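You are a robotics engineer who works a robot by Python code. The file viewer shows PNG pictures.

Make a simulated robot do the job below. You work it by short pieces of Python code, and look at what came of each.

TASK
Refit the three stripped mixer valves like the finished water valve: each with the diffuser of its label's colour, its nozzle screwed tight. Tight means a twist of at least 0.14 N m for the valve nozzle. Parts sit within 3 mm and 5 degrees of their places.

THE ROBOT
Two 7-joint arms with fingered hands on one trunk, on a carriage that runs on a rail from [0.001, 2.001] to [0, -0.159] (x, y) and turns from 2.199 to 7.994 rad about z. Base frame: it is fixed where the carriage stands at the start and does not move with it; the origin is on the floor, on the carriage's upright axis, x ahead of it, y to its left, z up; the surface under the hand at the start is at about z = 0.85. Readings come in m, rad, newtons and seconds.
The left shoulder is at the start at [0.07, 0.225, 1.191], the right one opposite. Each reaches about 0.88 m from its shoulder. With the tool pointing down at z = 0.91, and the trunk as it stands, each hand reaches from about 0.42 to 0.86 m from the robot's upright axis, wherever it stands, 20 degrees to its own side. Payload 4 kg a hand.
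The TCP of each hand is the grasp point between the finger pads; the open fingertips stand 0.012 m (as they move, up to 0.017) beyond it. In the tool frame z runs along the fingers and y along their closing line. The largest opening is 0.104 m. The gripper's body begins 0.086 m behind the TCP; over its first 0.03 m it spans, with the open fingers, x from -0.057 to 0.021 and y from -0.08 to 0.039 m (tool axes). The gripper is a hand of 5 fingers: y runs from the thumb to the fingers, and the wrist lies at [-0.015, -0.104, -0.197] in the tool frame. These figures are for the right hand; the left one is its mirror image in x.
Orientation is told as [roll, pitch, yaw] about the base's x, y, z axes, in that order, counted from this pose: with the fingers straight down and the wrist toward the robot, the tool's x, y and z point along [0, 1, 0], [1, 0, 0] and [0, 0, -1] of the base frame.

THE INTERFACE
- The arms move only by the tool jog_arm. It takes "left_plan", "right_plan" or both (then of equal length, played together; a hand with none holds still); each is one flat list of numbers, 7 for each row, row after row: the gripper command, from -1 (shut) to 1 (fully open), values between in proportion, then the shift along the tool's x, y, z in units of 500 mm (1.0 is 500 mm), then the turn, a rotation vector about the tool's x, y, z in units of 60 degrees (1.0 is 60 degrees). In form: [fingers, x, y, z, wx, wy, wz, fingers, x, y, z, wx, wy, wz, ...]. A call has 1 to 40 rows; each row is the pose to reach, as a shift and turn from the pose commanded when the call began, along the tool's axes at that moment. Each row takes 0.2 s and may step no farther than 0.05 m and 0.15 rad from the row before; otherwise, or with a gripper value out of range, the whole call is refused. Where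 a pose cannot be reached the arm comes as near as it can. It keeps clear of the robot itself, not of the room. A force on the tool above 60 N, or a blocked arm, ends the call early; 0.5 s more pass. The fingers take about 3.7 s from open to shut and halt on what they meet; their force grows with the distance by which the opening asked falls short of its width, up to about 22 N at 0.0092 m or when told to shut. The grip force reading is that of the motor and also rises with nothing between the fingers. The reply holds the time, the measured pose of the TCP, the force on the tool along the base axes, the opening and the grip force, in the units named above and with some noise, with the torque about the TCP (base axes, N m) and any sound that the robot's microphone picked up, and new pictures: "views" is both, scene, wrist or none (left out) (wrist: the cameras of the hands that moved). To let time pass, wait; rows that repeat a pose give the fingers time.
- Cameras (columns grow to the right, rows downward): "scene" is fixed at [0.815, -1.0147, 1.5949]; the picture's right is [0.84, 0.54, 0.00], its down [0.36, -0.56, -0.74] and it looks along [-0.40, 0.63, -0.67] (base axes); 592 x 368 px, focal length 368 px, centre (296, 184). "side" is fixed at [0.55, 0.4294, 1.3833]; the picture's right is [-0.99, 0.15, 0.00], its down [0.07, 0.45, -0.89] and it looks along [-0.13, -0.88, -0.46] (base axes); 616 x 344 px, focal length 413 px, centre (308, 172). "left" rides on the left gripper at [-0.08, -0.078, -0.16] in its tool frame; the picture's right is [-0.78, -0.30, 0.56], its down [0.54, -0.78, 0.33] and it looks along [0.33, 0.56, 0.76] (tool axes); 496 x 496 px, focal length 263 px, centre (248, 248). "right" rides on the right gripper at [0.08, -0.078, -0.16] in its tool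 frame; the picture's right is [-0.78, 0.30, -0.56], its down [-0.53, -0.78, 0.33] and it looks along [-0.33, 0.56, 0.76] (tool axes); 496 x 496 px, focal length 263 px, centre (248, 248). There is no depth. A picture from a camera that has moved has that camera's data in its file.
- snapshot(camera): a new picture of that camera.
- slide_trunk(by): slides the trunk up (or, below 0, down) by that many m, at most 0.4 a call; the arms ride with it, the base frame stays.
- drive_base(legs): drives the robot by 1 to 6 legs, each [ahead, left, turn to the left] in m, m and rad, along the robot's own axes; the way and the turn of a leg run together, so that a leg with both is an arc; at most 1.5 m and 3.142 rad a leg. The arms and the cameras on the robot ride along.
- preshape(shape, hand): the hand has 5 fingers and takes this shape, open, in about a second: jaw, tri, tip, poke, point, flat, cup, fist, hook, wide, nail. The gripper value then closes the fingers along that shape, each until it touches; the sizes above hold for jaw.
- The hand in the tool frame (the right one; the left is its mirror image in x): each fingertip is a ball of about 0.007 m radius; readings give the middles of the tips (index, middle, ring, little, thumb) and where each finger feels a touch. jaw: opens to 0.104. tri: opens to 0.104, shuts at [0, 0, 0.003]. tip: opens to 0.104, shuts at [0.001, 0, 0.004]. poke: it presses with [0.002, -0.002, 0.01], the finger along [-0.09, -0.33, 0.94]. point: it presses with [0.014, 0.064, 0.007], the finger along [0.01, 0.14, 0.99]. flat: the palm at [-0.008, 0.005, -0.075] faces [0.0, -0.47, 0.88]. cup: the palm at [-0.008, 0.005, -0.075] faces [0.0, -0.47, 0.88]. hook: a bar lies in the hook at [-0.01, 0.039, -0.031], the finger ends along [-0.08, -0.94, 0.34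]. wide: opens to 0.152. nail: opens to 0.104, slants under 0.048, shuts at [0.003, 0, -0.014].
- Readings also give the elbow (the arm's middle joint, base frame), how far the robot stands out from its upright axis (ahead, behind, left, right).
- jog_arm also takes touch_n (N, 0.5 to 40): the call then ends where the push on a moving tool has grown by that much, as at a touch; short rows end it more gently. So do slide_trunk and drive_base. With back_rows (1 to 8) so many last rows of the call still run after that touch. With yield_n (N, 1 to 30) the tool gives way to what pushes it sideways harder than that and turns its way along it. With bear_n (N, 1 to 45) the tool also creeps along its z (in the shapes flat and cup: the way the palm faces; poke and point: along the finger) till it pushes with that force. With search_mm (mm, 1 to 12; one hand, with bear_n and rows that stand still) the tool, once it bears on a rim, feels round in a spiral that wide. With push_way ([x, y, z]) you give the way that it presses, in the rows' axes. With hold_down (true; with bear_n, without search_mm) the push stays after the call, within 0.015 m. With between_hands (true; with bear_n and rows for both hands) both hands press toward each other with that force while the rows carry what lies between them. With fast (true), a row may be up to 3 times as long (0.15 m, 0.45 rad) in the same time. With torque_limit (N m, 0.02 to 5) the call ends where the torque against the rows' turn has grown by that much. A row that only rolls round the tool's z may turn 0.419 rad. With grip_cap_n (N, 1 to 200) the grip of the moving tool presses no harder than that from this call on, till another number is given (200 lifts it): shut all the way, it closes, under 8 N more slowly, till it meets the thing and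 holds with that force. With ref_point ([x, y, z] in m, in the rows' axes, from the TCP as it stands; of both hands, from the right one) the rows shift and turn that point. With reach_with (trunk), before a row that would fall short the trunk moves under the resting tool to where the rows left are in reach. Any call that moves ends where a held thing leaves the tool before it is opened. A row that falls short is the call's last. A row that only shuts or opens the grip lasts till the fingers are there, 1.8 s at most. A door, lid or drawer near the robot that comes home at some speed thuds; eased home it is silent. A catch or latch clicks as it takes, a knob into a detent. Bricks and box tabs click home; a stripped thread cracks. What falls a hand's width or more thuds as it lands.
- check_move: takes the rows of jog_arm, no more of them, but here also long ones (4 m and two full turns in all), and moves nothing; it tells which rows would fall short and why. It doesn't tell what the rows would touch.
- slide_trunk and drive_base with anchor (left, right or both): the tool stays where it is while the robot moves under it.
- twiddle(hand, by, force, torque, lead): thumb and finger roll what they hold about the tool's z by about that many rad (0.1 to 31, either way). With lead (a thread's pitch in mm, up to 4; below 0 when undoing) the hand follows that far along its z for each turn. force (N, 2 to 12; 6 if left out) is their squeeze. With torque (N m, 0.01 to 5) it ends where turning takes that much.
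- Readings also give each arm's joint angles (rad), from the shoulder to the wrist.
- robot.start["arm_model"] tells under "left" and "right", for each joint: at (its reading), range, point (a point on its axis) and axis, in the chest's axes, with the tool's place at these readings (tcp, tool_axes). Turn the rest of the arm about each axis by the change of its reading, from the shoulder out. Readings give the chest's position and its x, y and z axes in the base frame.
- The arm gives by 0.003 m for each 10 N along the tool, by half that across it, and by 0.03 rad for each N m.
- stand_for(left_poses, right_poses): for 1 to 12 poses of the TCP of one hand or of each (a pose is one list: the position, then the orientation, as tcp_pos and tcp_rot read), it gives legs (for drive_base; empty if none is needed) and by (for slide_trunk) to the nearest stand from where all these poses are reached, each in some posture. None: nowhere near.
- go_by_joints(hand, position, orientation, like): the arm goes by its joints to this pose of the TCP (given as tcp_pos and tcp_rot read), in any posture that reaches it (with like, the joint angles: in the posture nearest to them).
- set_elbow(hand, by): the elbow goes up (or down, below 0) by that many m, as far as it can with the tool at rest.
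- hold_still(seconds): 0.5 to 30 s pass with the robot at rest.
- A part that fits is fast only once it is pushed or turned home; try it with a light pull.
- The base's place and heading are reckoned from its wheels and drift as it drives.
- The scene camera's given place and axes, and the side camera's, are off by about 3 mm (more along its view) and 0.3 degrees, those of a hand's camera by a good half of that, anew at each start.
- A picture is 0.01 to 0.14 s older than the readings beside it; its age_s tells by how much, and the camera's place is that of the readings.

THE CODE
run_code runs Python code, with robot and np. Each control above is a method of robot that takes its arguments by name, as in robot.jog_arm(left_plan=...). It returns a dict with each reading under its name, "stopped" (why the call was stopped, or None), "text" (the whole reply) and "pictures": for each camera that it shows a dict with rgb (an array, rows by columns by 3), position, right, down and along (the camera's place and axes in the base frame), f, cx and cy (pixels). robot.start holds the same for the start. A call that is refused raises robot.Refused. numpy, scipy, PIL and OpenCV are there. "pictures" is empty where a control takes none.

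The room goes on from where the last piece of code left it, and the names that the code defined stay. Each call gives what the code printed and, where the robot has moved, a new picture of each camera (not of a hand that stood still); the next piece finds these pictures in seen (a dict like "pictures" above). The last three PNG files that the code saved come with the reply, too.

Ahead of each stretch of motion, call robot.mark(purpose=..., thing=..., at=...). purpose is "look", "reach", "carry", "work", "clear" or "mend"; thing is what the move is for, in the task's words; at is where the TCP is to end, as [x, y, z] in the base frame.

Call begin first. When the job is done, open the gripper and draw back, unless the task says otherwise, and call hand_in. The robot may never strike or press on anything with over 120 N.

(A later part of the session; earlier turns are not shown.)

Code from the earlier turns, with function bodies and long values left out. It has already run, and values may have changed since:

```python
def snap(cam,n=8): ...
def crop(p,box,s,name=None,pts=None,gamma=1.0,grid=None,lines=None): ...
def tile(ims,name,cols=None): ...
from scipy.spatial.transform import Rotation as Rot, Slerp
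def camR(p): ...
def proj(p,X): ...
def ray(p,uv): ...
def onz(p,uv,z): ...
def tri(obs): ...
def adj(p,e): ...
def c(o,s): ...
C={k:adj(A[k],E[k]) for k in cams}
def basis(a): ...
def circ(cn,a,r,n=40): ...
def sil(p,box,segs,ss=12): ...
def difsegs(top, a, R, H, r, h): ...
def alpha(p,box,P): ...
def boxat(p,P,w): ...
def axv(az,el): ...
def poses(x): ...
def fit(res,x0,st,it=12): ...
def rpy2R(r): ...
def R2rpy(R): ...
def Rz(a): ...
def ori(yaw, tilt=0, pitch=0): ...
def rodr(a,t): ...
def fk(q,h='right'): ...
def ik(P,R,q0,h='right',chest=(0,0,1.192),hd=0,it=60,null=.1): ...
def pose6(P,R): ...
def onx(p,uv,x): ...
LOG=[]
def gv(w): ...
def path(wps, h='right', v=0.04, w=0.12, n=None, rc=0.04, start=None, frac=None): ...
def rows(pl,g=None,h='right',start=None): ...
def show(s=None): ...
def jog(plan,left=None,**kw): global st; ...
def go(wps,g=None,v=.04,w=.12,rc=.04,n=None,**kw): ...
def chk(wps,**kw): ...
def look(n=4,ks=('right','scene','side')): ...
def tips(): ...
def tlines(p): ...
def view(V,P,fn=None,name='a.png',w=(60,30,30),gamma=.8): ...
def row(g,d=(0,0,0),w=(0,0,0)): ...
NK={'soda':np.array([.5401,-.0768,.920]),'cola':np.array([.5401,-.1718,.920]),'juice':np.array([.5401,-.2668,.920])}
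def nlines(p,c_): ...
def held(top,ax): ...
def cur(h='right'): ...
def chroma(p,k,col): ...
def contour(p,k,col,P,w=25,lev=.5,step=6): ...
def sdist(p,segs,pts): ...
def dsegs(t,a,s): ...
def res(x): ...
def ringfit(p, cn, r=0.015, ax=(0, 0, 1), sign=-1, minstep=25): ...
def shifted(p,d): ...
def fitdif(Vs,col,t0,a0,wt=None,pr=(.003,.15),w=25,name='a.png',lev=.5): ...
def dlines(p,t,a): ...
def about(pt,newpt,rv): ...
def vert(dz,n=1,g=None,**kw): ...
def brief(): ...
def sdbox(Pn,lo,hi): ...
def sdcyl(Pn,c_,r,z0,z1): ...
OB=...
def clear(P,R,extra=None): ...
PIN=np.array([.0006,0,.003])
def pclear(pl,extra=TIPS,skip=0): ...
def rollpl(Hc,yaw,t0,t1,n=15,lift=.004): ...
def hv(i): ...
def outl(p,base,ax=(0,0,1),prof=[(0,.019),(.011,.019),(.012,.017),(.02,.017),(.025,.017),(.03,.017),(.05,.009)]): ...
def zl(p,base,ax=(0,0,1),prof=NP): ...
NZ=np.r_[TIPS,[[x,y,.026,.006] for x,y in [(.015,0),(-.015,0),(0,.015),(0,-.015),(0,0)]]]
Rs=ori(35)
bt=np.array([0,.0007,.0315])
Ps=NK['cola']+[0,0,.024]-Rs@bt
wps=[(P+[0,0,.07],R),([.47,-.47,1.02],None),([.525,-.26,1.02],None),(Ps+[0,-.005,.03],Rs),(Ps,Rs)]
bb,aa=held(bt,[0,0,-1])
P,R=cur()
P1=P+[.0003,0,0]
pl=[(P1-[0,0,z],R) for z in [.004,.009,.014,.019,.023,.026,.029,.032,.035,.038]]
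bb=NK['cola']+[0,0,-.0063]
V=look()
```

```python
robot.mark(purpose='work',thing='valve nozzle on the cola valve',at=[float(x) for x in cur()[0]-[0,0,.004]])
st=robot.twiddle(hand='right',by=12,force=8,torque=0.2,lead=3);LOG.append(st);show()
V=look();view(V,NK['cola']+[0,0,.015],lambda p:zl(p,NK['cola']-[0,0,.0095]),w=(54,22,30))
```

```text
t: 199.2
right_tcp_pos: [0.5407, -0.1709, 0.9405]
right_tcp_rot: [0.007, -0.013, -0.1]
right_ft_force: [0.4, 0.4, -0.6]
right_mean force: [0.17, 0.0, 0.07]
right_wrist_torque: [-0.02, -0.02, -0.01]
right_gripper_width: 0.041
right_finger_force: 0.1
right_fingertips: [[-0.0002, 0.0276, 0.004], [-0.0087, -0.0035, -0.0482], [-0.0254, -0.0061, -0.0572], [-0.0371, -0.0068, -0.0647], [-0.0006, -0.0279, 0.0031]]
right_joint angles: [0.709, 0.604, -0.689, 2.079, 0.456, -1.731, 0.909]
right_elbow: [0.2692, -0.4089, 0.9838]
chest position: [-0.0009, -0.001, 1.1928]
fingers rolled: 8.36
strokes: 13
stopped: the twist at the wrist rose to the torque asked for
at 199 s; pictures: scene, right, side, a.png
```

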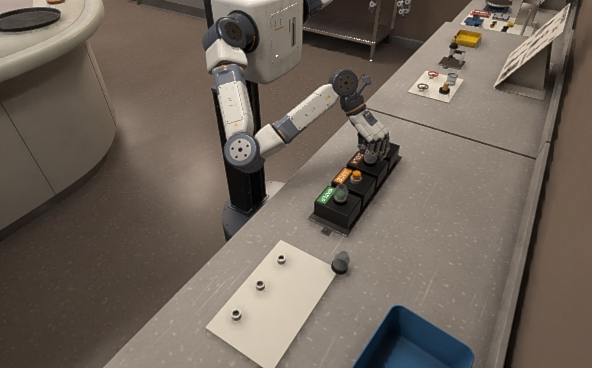

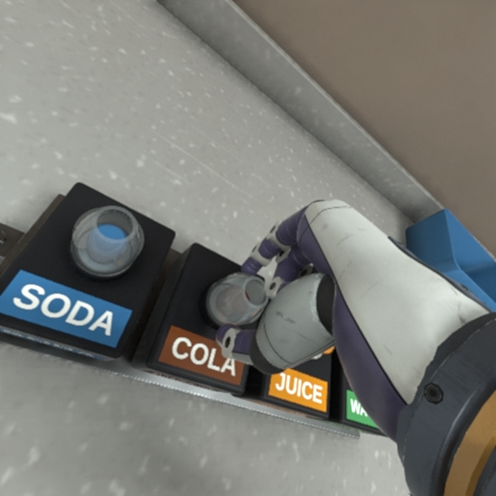

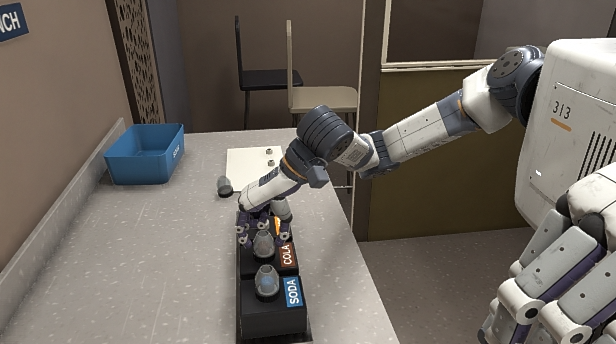

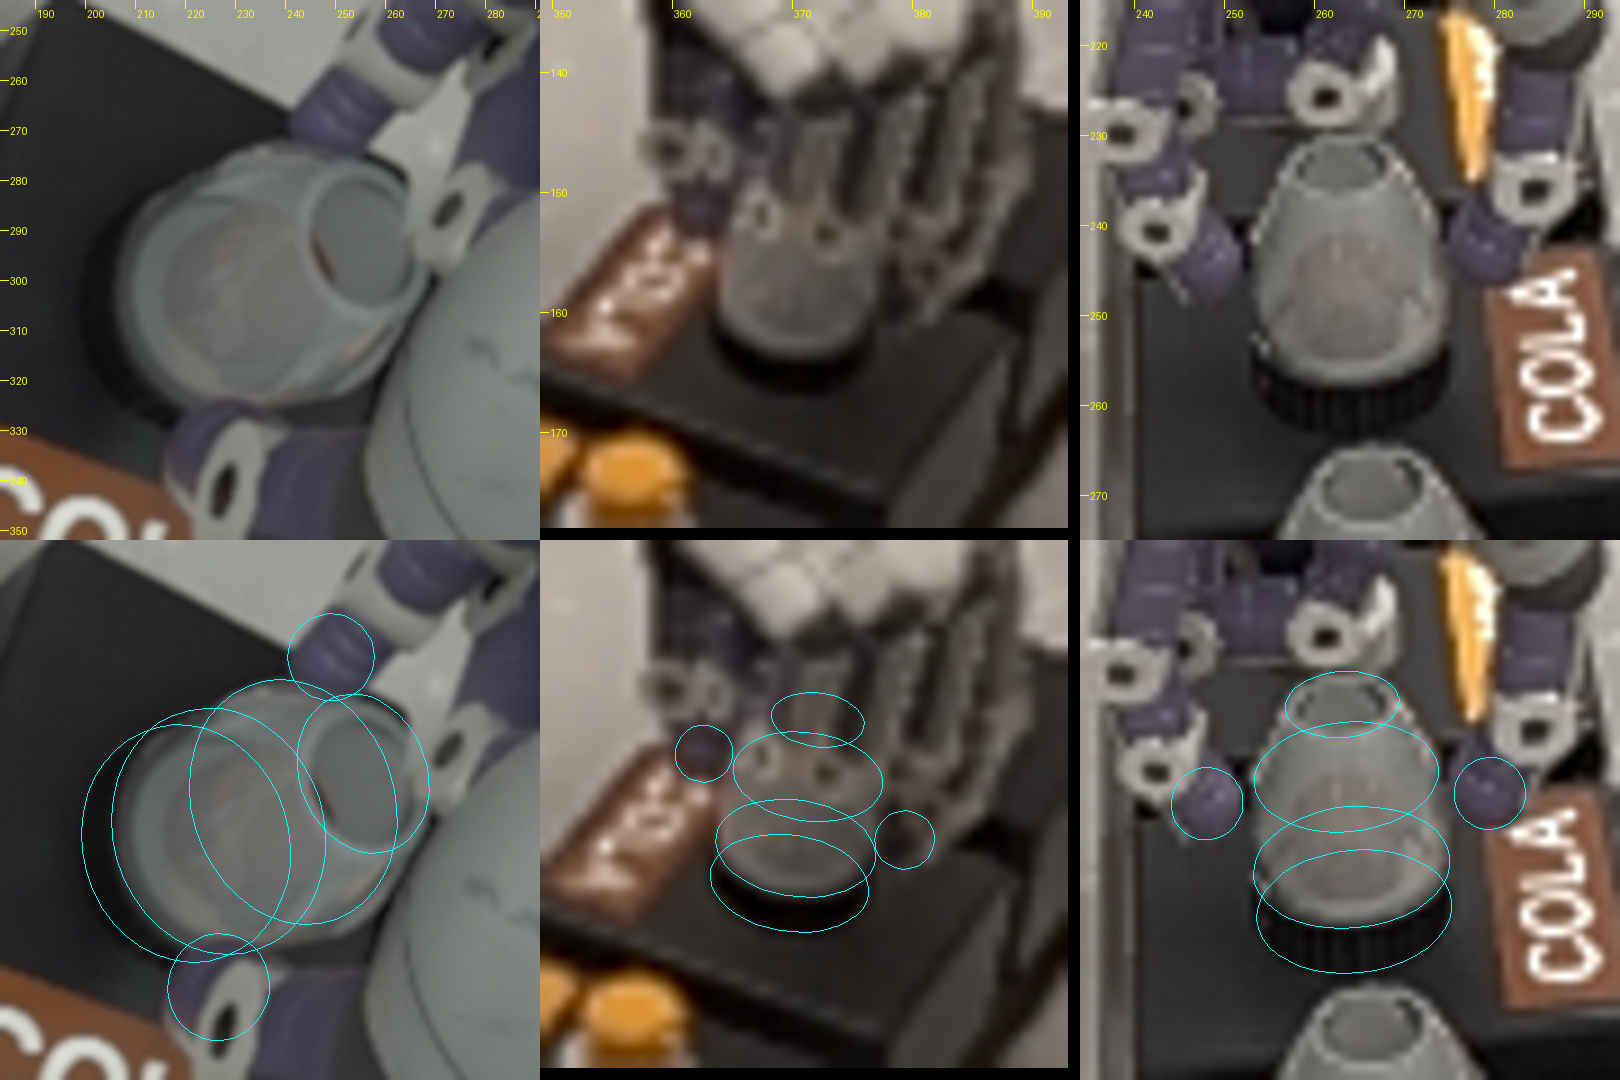

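```python
OB['cola']=('c',[.54,-.1718],.018,.9,.961)
a1=np.array([.1086,.1618,.9808]);B1=np.array([.6238,-.5148,.8642])-a1*.0115
ims=[]
for p,w_ in [(hv(22),54),(hv(23),54),(hv(1),45),(hv(19),30),(C['scene'],18),(C['side'],18)]:
    ims.append(crop(p,tuple(boxat(p,B1+a1*.025,w_)),270//w_,gamma=.8,lines=zl(p,B1,a1)))
tile(ims,'a.png',3);print(B1)
def align(a,b):
    v=np.cross(a,b);return Rot.from_rotvec(v/np.linalg.norm(v)*np.arccos(np.dot(a,b))).as_matrix()
Rn=align([0,0,1],a1/np.linalg.norm(a1))@ori(-10);Pn=B1+a1*.028-Rn@PIN
P,R=cur()
wps=[(P+[0,0,.065],R),([.615,-.40,1.01],None),(Pn+a1*.095,Rn),(Pn+a1*.035,Rn)]
pl=chk(wps,v=.035,rc=.03);pclear(pl,np.array([[0,.031,.004,.007],[0,-.032,.003,.007]]))
```

```text
[ 0.6226 -0.5167  0.8529]
16 rows every row is in reach
right fingertips at the last pose, as now bent (base frame): [[0.656, -0.512, 0.913], [0.63, -0.507, 0.968], [0.626, -0.52, 0.98], [0.624, -0.531, 0.99], [0.602, -0.503, 0.918]]
clear [(-0.0005, 'cola'), (0.0068, 'cola'), (0.0266, 'cola'), (0.0384, 'cola'), (0.0533, 'cola'), (0.0602, 'juice'), (0.06, 'wn'), (0.0445, 'wn'), (0.0429, 'wn'), (0.051, 'wn'), (0.0674, 'wn'), (0.0799, 'n1'), (0.0597, 'n1'), (0.0334, 'n1'), (0.0154, 'n1'), (0.0099, 'n1')]
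at 199 s; pictures: scene, side, a.png
```

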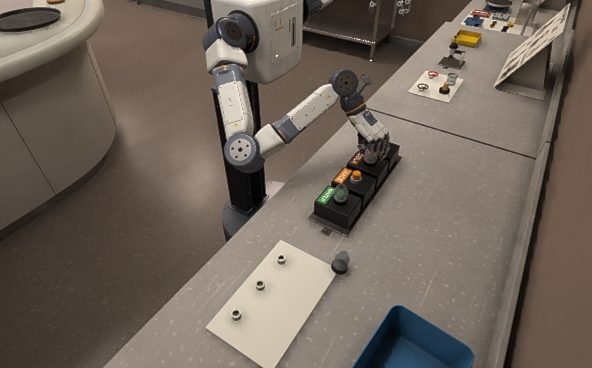

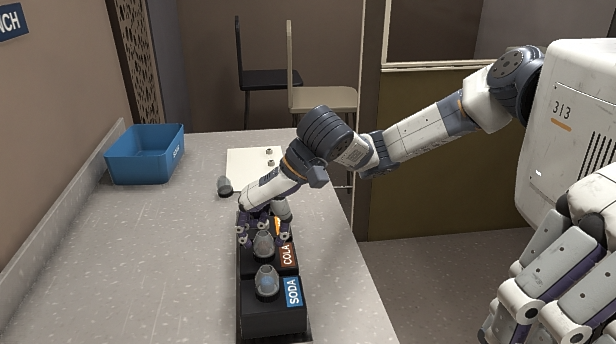

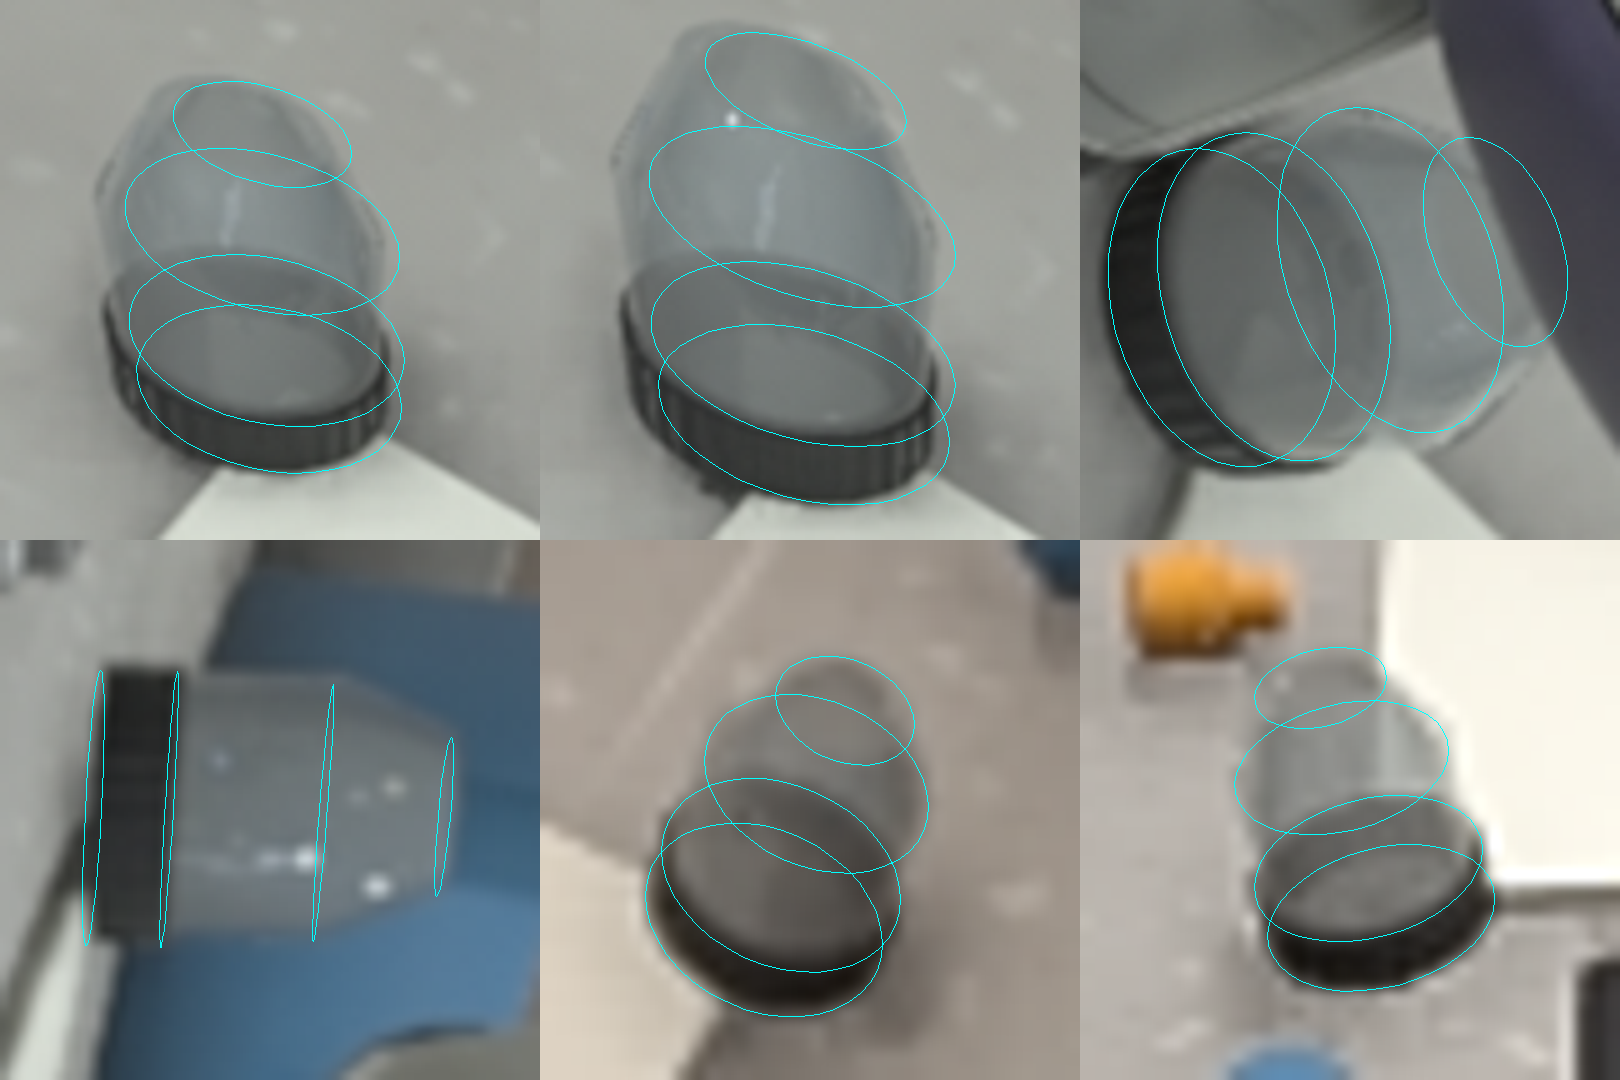

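```python
B1=B1+[0,.001,0];Pn=B1+a1*.028-Rn@PIN
wps=[(P+[0,0,.065],R),([.615,-.40,1.01],None),(Pn+a1*.095,Rn),(Pn+a1*.035,Rn)]
robot.mark(purpose='reach',thing='valve nozzle',at=[float(x) for x in Pn])
go(wps,g=gv(.050),v=.035,rc=.03);show()
V=look();view(V,B1+a1*.035,lambda p:zl(p,B1,a1),w=(54,27,27));print(tips().mean(0),Pn+a1*.035)
```

```text
t: 202.8
right_tcp_pos: [0.6298, -0.5063, 0.9184]
right_tcp_rot: [-0.178, 0.079, -0.178]
right_ft_force: [0.1, -0.6, 0.3]
right_wrist_torque: [-0.05, 0.01, 0.0]
right_gripper_width: 0.0498
right_finger_force: 0.1
right_fingertips: [[-0.0005, 0.0312, 0.0044], [-0.0088, -0.0038, -0.0466], [-0.0254, -0.0071, -0.0555], [-0.0362, -0.0091, -0.061], [0.0005, -0.0329, 0.003]]
right_joint angles: [0.771, 0.904, -0.471, 1.349, 0.712, -1.321, 0.215]
right_elbow: [0.2347, -0.4854, 1.0513]
right joints allow a turn about the tool's z of: [1.92, -1.222]
chest position: [-0.001, -0.001, 1.193]
[ 0.6282 -0.5072  0.9145] [ 0.6296 -0.5056  0.9178]
at 203 s; pictures: scene, right, side, a.png
```

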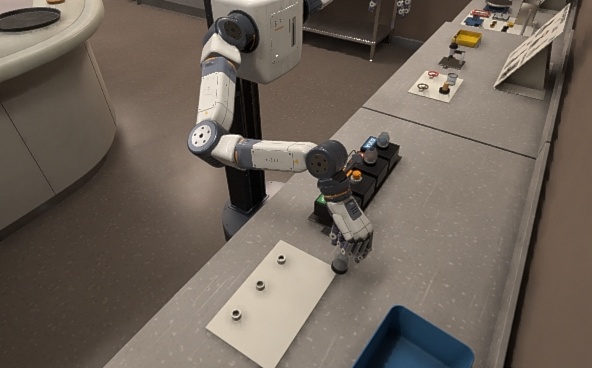

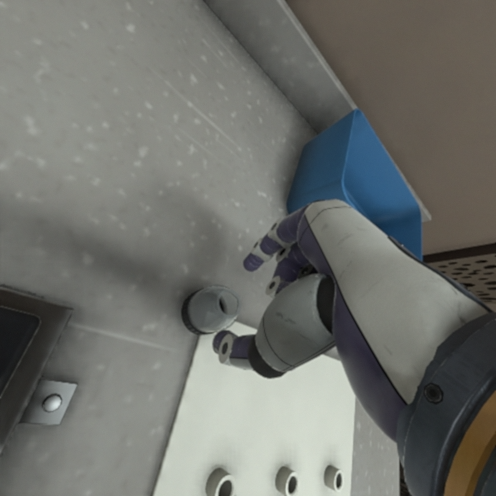

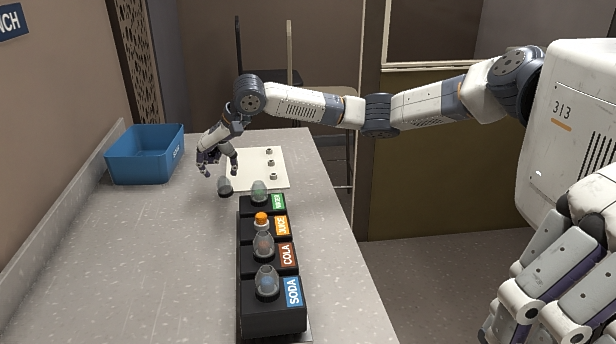

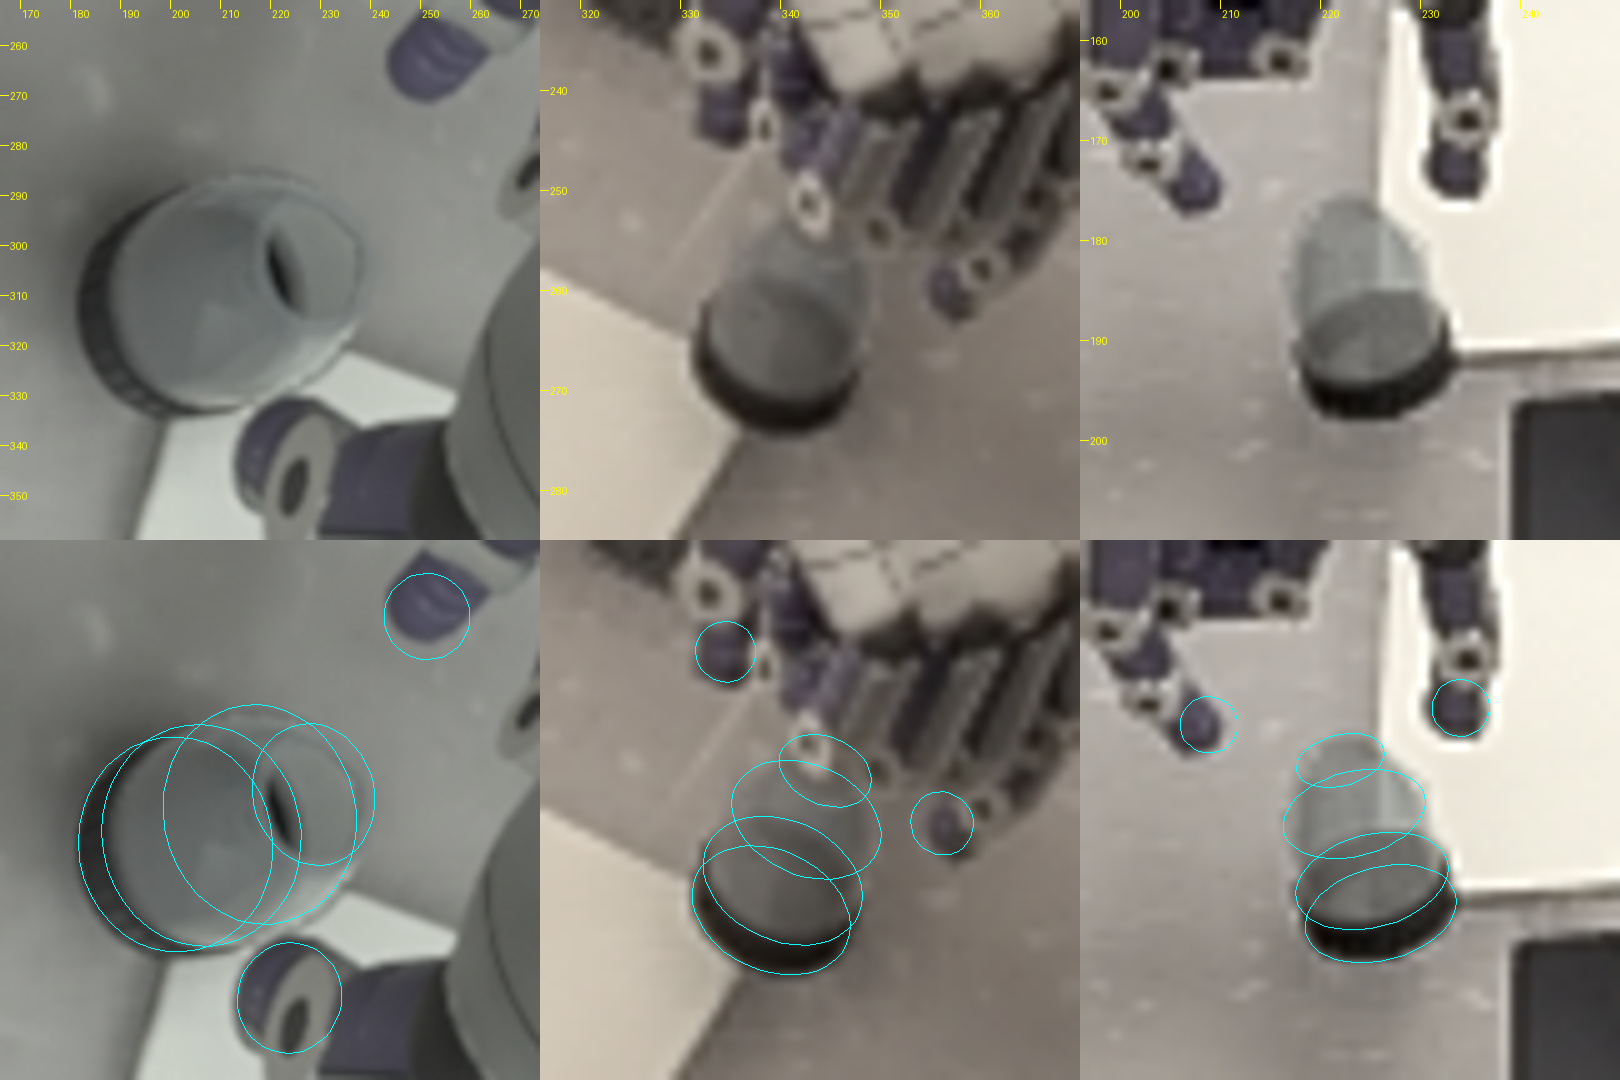

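```python
P,R=cur();Pn=P+R@[.001,-.001,.0345]
go([(Pn,Rn)],g=gv(.047),v=.015);brief()
V=look();view(V,B1+a1*.025,lambda p:zl(p,B1,a1),w=(54,27,27));print(tips().mean(0),B1+a1*.028)
```

```text
t 204.3 P [ 0.6247 -0.51    0.8839] rot [-0.178, 0.078, -0.187] F [0.1, -0.2, -0.6] None T [0.0, -0.01, -0.01] w 0.0466 0.1 None heard None | None
[ 0.6243 -0.5098  0.8807] [ 0.6256 -0.5111  0.8804]
at 204 s; pictures: scene, right, side, a.png
```

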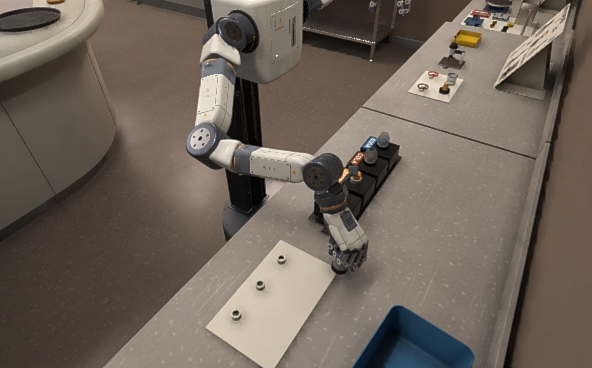

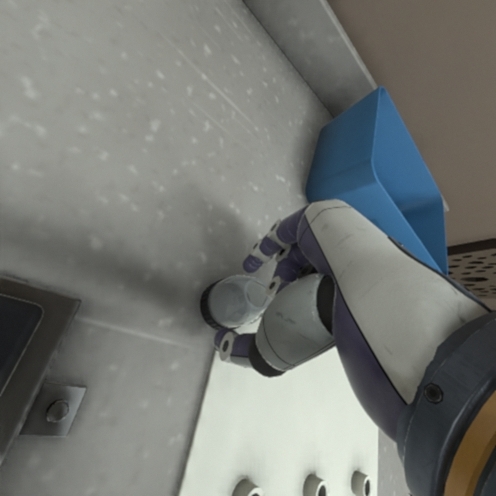

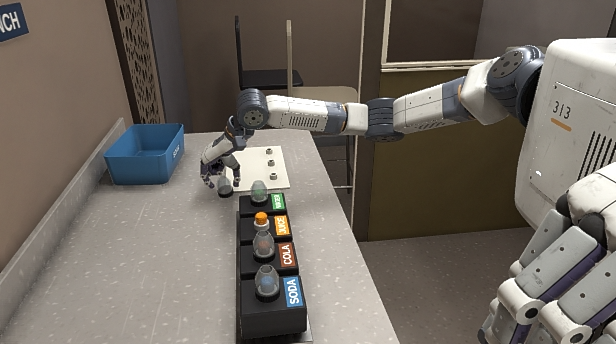

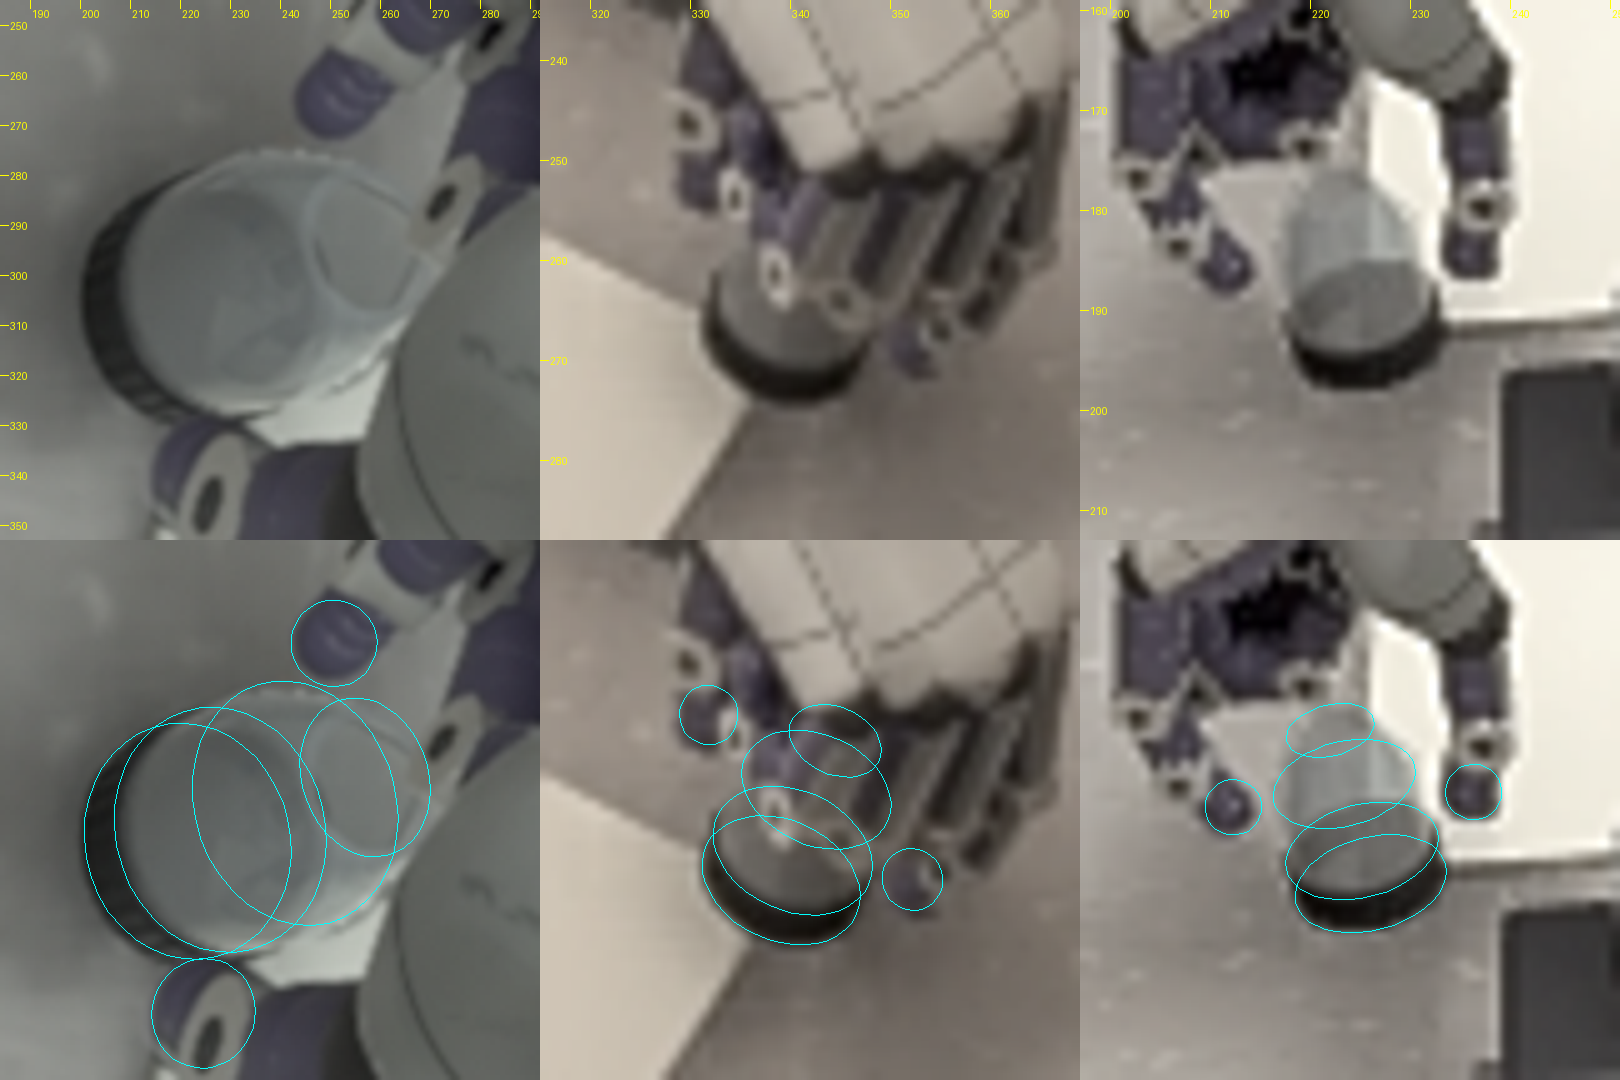

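```python
d=[-.0005,-.0005,0]
jog(row(-1,d)+row(-1,d)+row(-1,d),grip_cap_n=9);brief()
V=look();view(V,B1+a1*.025,lambda p:zl(p,B1,a1),w=(54,27,27));print(st['right_fingertips'])
P,R=cur();bt=np.array([0,0,.031])
OB.pop('n1')
Rs=ori(35);Ps=NK['juice']+[0,0,.024]-Rs@bt
wps=[(P+a1*.07,R),([.605,-.41,1.015],None),([.565,-.315,1.02],None),(Ps+[0.002,-.004,.03],Rs),(Ps,Rs)]
pl=chk(wps,v=.036,rc=.03);pclear(pl,NZ)
```

```text
t 206.2 P [ 0.624 -0.51   0.884] rot [-0.178, 0.078, -0.185] F [1.1, -0.1, 0.6] [0.23, -0.04, 0.45] T [0.0, -0.03, 0.0] w 0.0306 8.8 [[-0.0003, 0.0172, 0.004], None, None, None, [0.0007, -0.0196, 0.0024]] heard None | None
[[-0.0003, 0.0226, 0.0032], [-0.0097, -0.0041, -0.0563], [-0.0253, -0.0069, -0.063], [-0.0356, -0.0081, -0.0672], [-0.0004, -0.0239, 0.0029]]
13 rows every row is in reach
right fingertips at the last pose, as now bent (base frame): [[0.559, -0.254, 0.971], [0.543, -0.276, 1.031], [0.55, -0.291, 1.038], [0.555, -0.301, 1.043], [0.521, -0.281, 0.972]]
clear [(0.0065, 'mat'), (0.0266, 'mat'), (0.058, 'table'), (0.0751, 'valves'), (0.0626, 'valves'), (0.0596, 'wn'), (0.0413, 'wn'), (0.0283, 'wn'), (0.0295, 'wn'), (0.0412, 'wn'), (0.028, 'juice'), (0.0119, 'juice'), (0.005, 'juice')]
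at 206 s; pictures: scene, right, side, a.png
```

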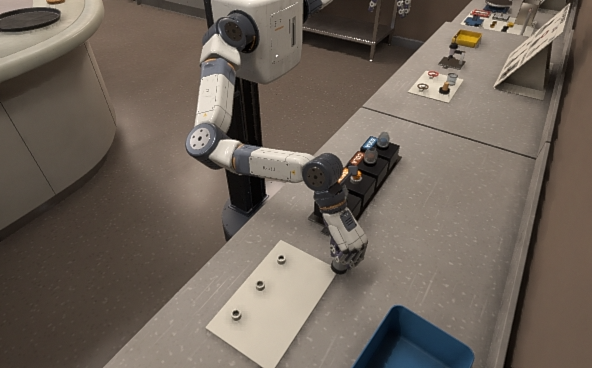

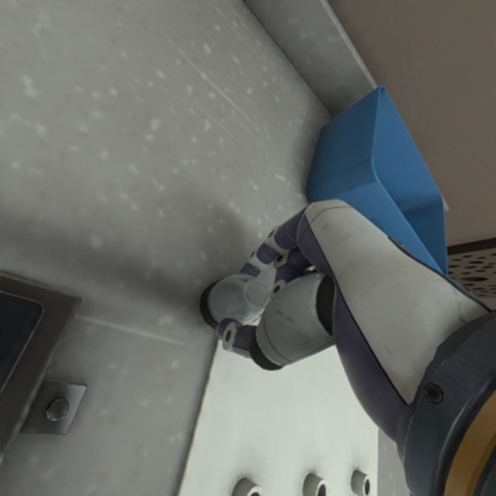

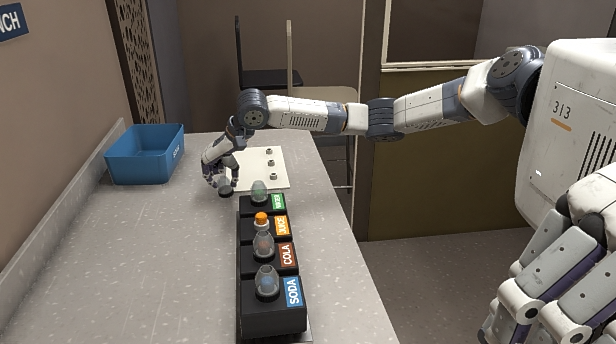

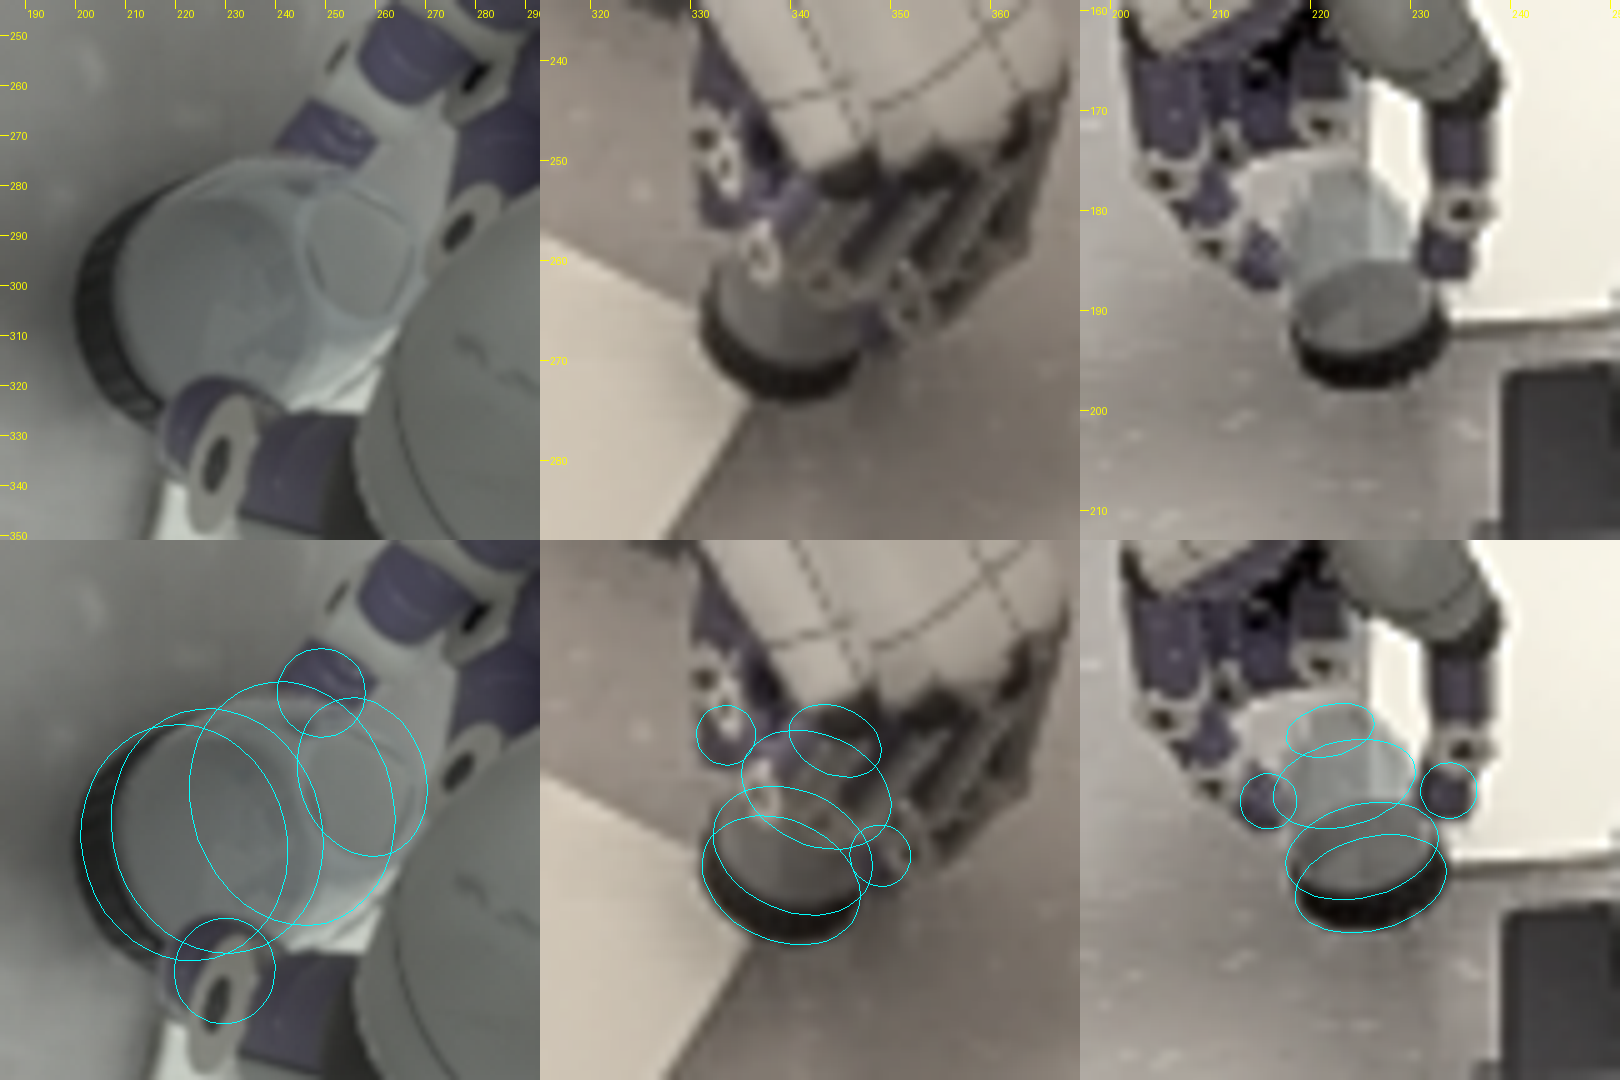

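```python
bt=np.array([0,-.001,.031]);Ps=NK['juice']+[0,0,.024]-Rs@bt
wps=[(P+a1*.07,R),([.605,-.41,1.015],None),([.565,-.315,1.02],None),(Ps+[0.002,-.004,.03],Rs),(Ps,Rs)]
robot.mark(purpose='carry',thing='valve nozzle for the juice valve',at=[float(x) for x in Ps-[0,0,.030]])
go(wps,v=.034,rc=.03);show()
V=look();bb=NK['juice']+[0,0,.024];print(held(bt,[0,0,-1]))
view(V,NK['juice']+[0,0,.03],lambda p:zl(p,bb)+nlines(p,NK['juice'])[:1],w=(54,22,27))
```

```text
t: 209.4
right_tcp_pos: [0.5419, -0.2656, 0.9744]
right_tcp_rot: [0.0, 0.001, 0.616]
right_ft_force: [0.1, 0.9, 0.6]
right_wrist_torque: [0.03, 0.0, -0.03]
right_gripper_width: 0.0304
right_finger_force: 8.6
right_fingertips: [[-0.0003, 0.0226, 0.0032], [-0.0088, -0.0028, -0.059], [-0.0252, -0.0044, -0.0653], [-0.0368, -0.0046, -0.0709], [-0.0004, -0.0239, 0.0029]]
right_touch: [[-0.0001, 0.0168, 0.0043], -, -, -, [0.0006, -0.0188, 0.0034]]
right_joint angles: [0.651, 0.89, -0.401, 1.918, 1.159, -1.415, -0.017]
right_elbow: [0.2174, -0.4861, 1.0279]
right joints allow a turn about the tool's z of: [2.793, -2.967]
chest position: [-0.0009, -0.001, 1.1928]
(array([ 0.5406, -0.2672,  0.9432]), array([0.0008, 0.0006, 1.    ]))
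at 209 s; pictures: scene, right, side, a.png
```

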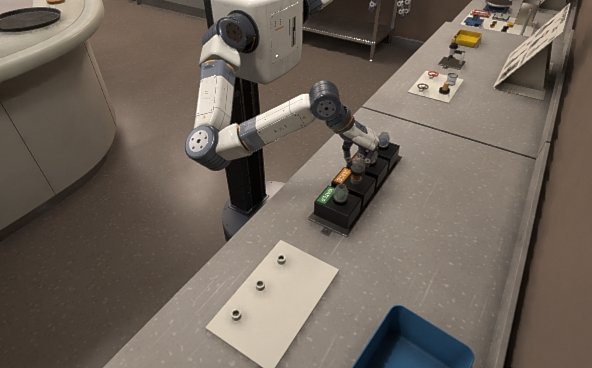

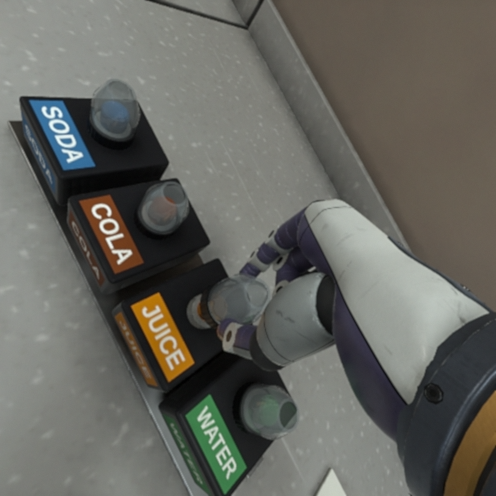

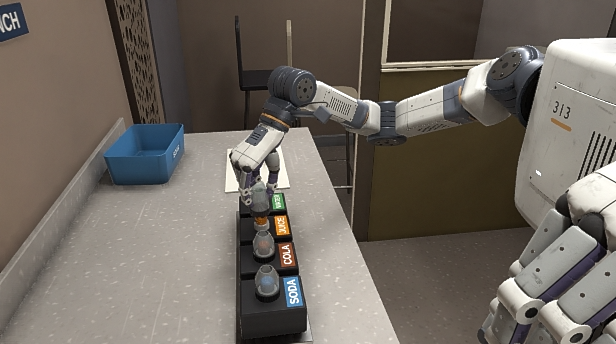

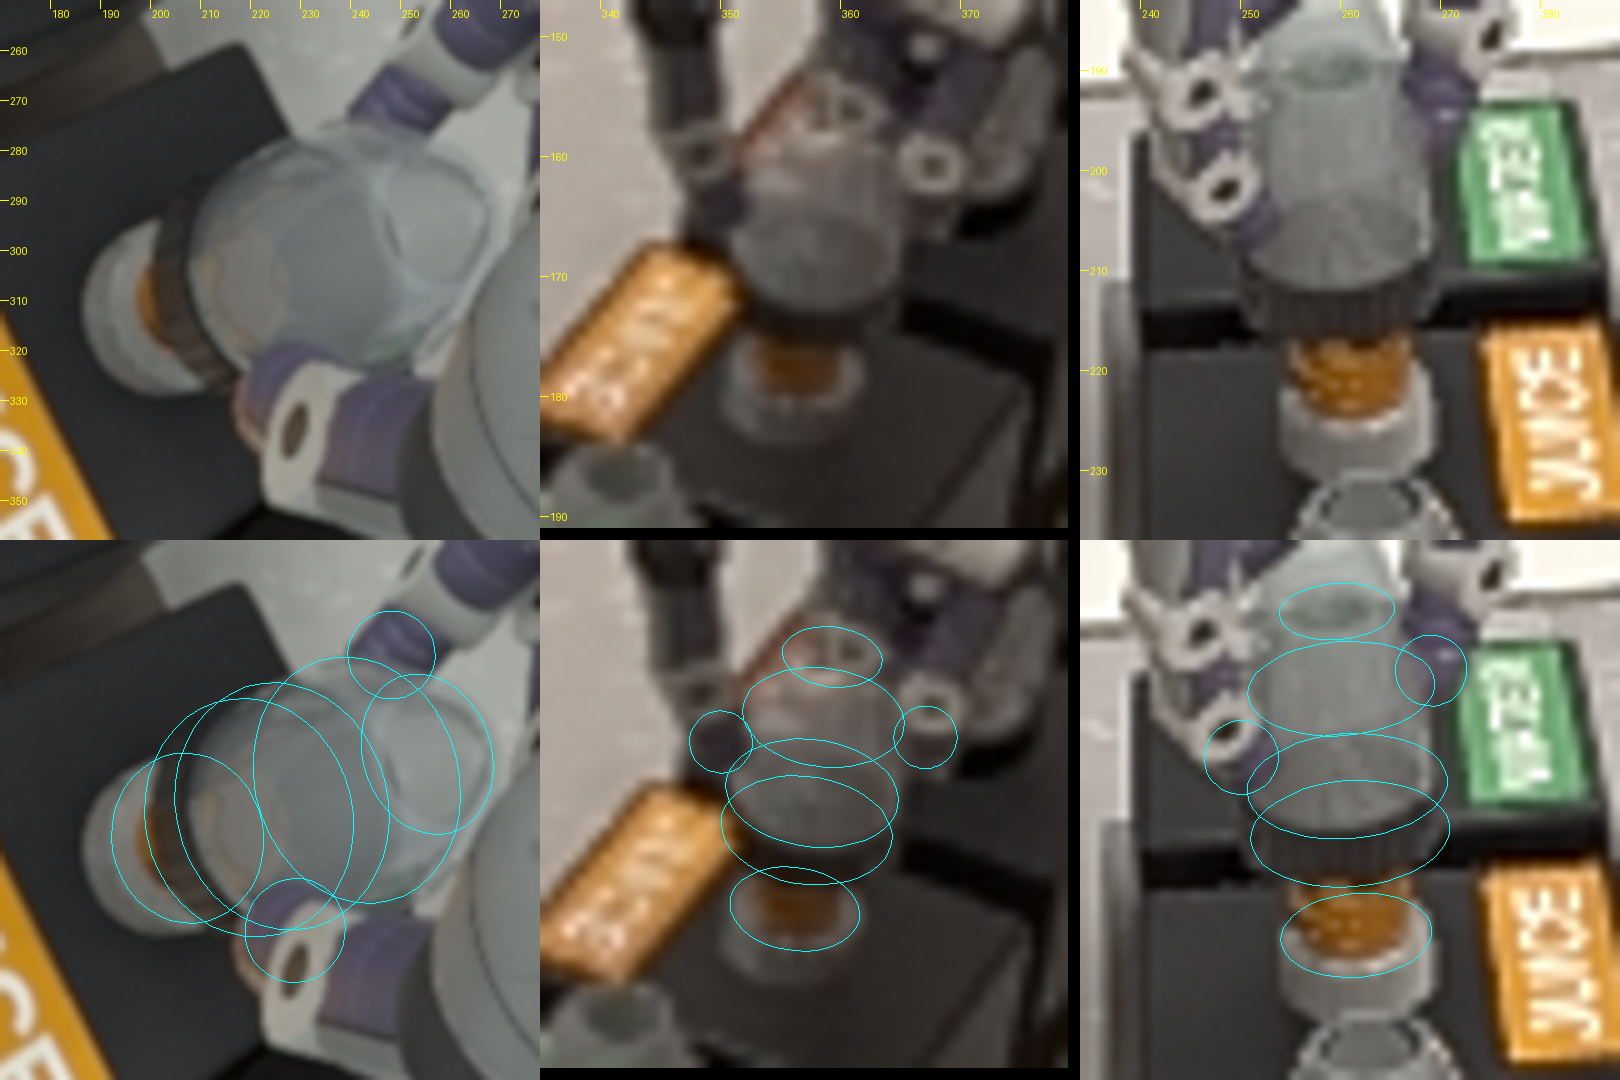

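```python
P,R=cur();P1=P+[-.0009,.0003,0]
pl=[(P1-[0,0,z],R) for z in [.004,.009,.014,.019,.023,.026,.029,.032,.035,.038]]
jog(rows(pl),touch_n=4);show()
V=look();bb=NK['juice']+[0,0,-.0058]
view(V,NK['juice']+[0,0,.015],lambda p:zl(p,bb),w=(54,22,27))
```

```text
t: 211.8
right_tcp_pos: [0.5398, -0.2654, 0.9461]
right_tcp_rot: [0.0, 0.001, 0.616]
right_ft_force: [-0.3, 1.7, 0.8]
right_wrist_torque: [-0.02, -0.02, 0.03]
right_gripper_width: 0.0307
right_finger_force: 9.6
right_fingertips: [[-0.0003, 0.0226, 0.0032], [-0.0088, -0.0028, -0.059], [-0.0252, -0.0044, -0.0653], [-0.0368, -0.0046, -0.0709], [-0.0004, -0.0239, 0.0029]]
right_touch: [[-0.0001, 0.0171, 0.0048], -, -, -, [-0.0002, -0.0186, 0.002]]
right_joint angles: [0.583, 0.89, -0.408, 1.913, 1.127, -1.349, -0.037]
right_elbow: [0.2055, -0.4856, 1.0221]
right joints allow a turn about the tool's z of: [2.793, -3.142]
chest position: [-0.0013, -0.0007, 1.1928]
stopped in row 10 (right hand): the force on the tool changed by as much as was asked; the commanded pose now lies on the row's line, as far along as the tool got
at 212 s; pictures: scene, right, side, a.png
```

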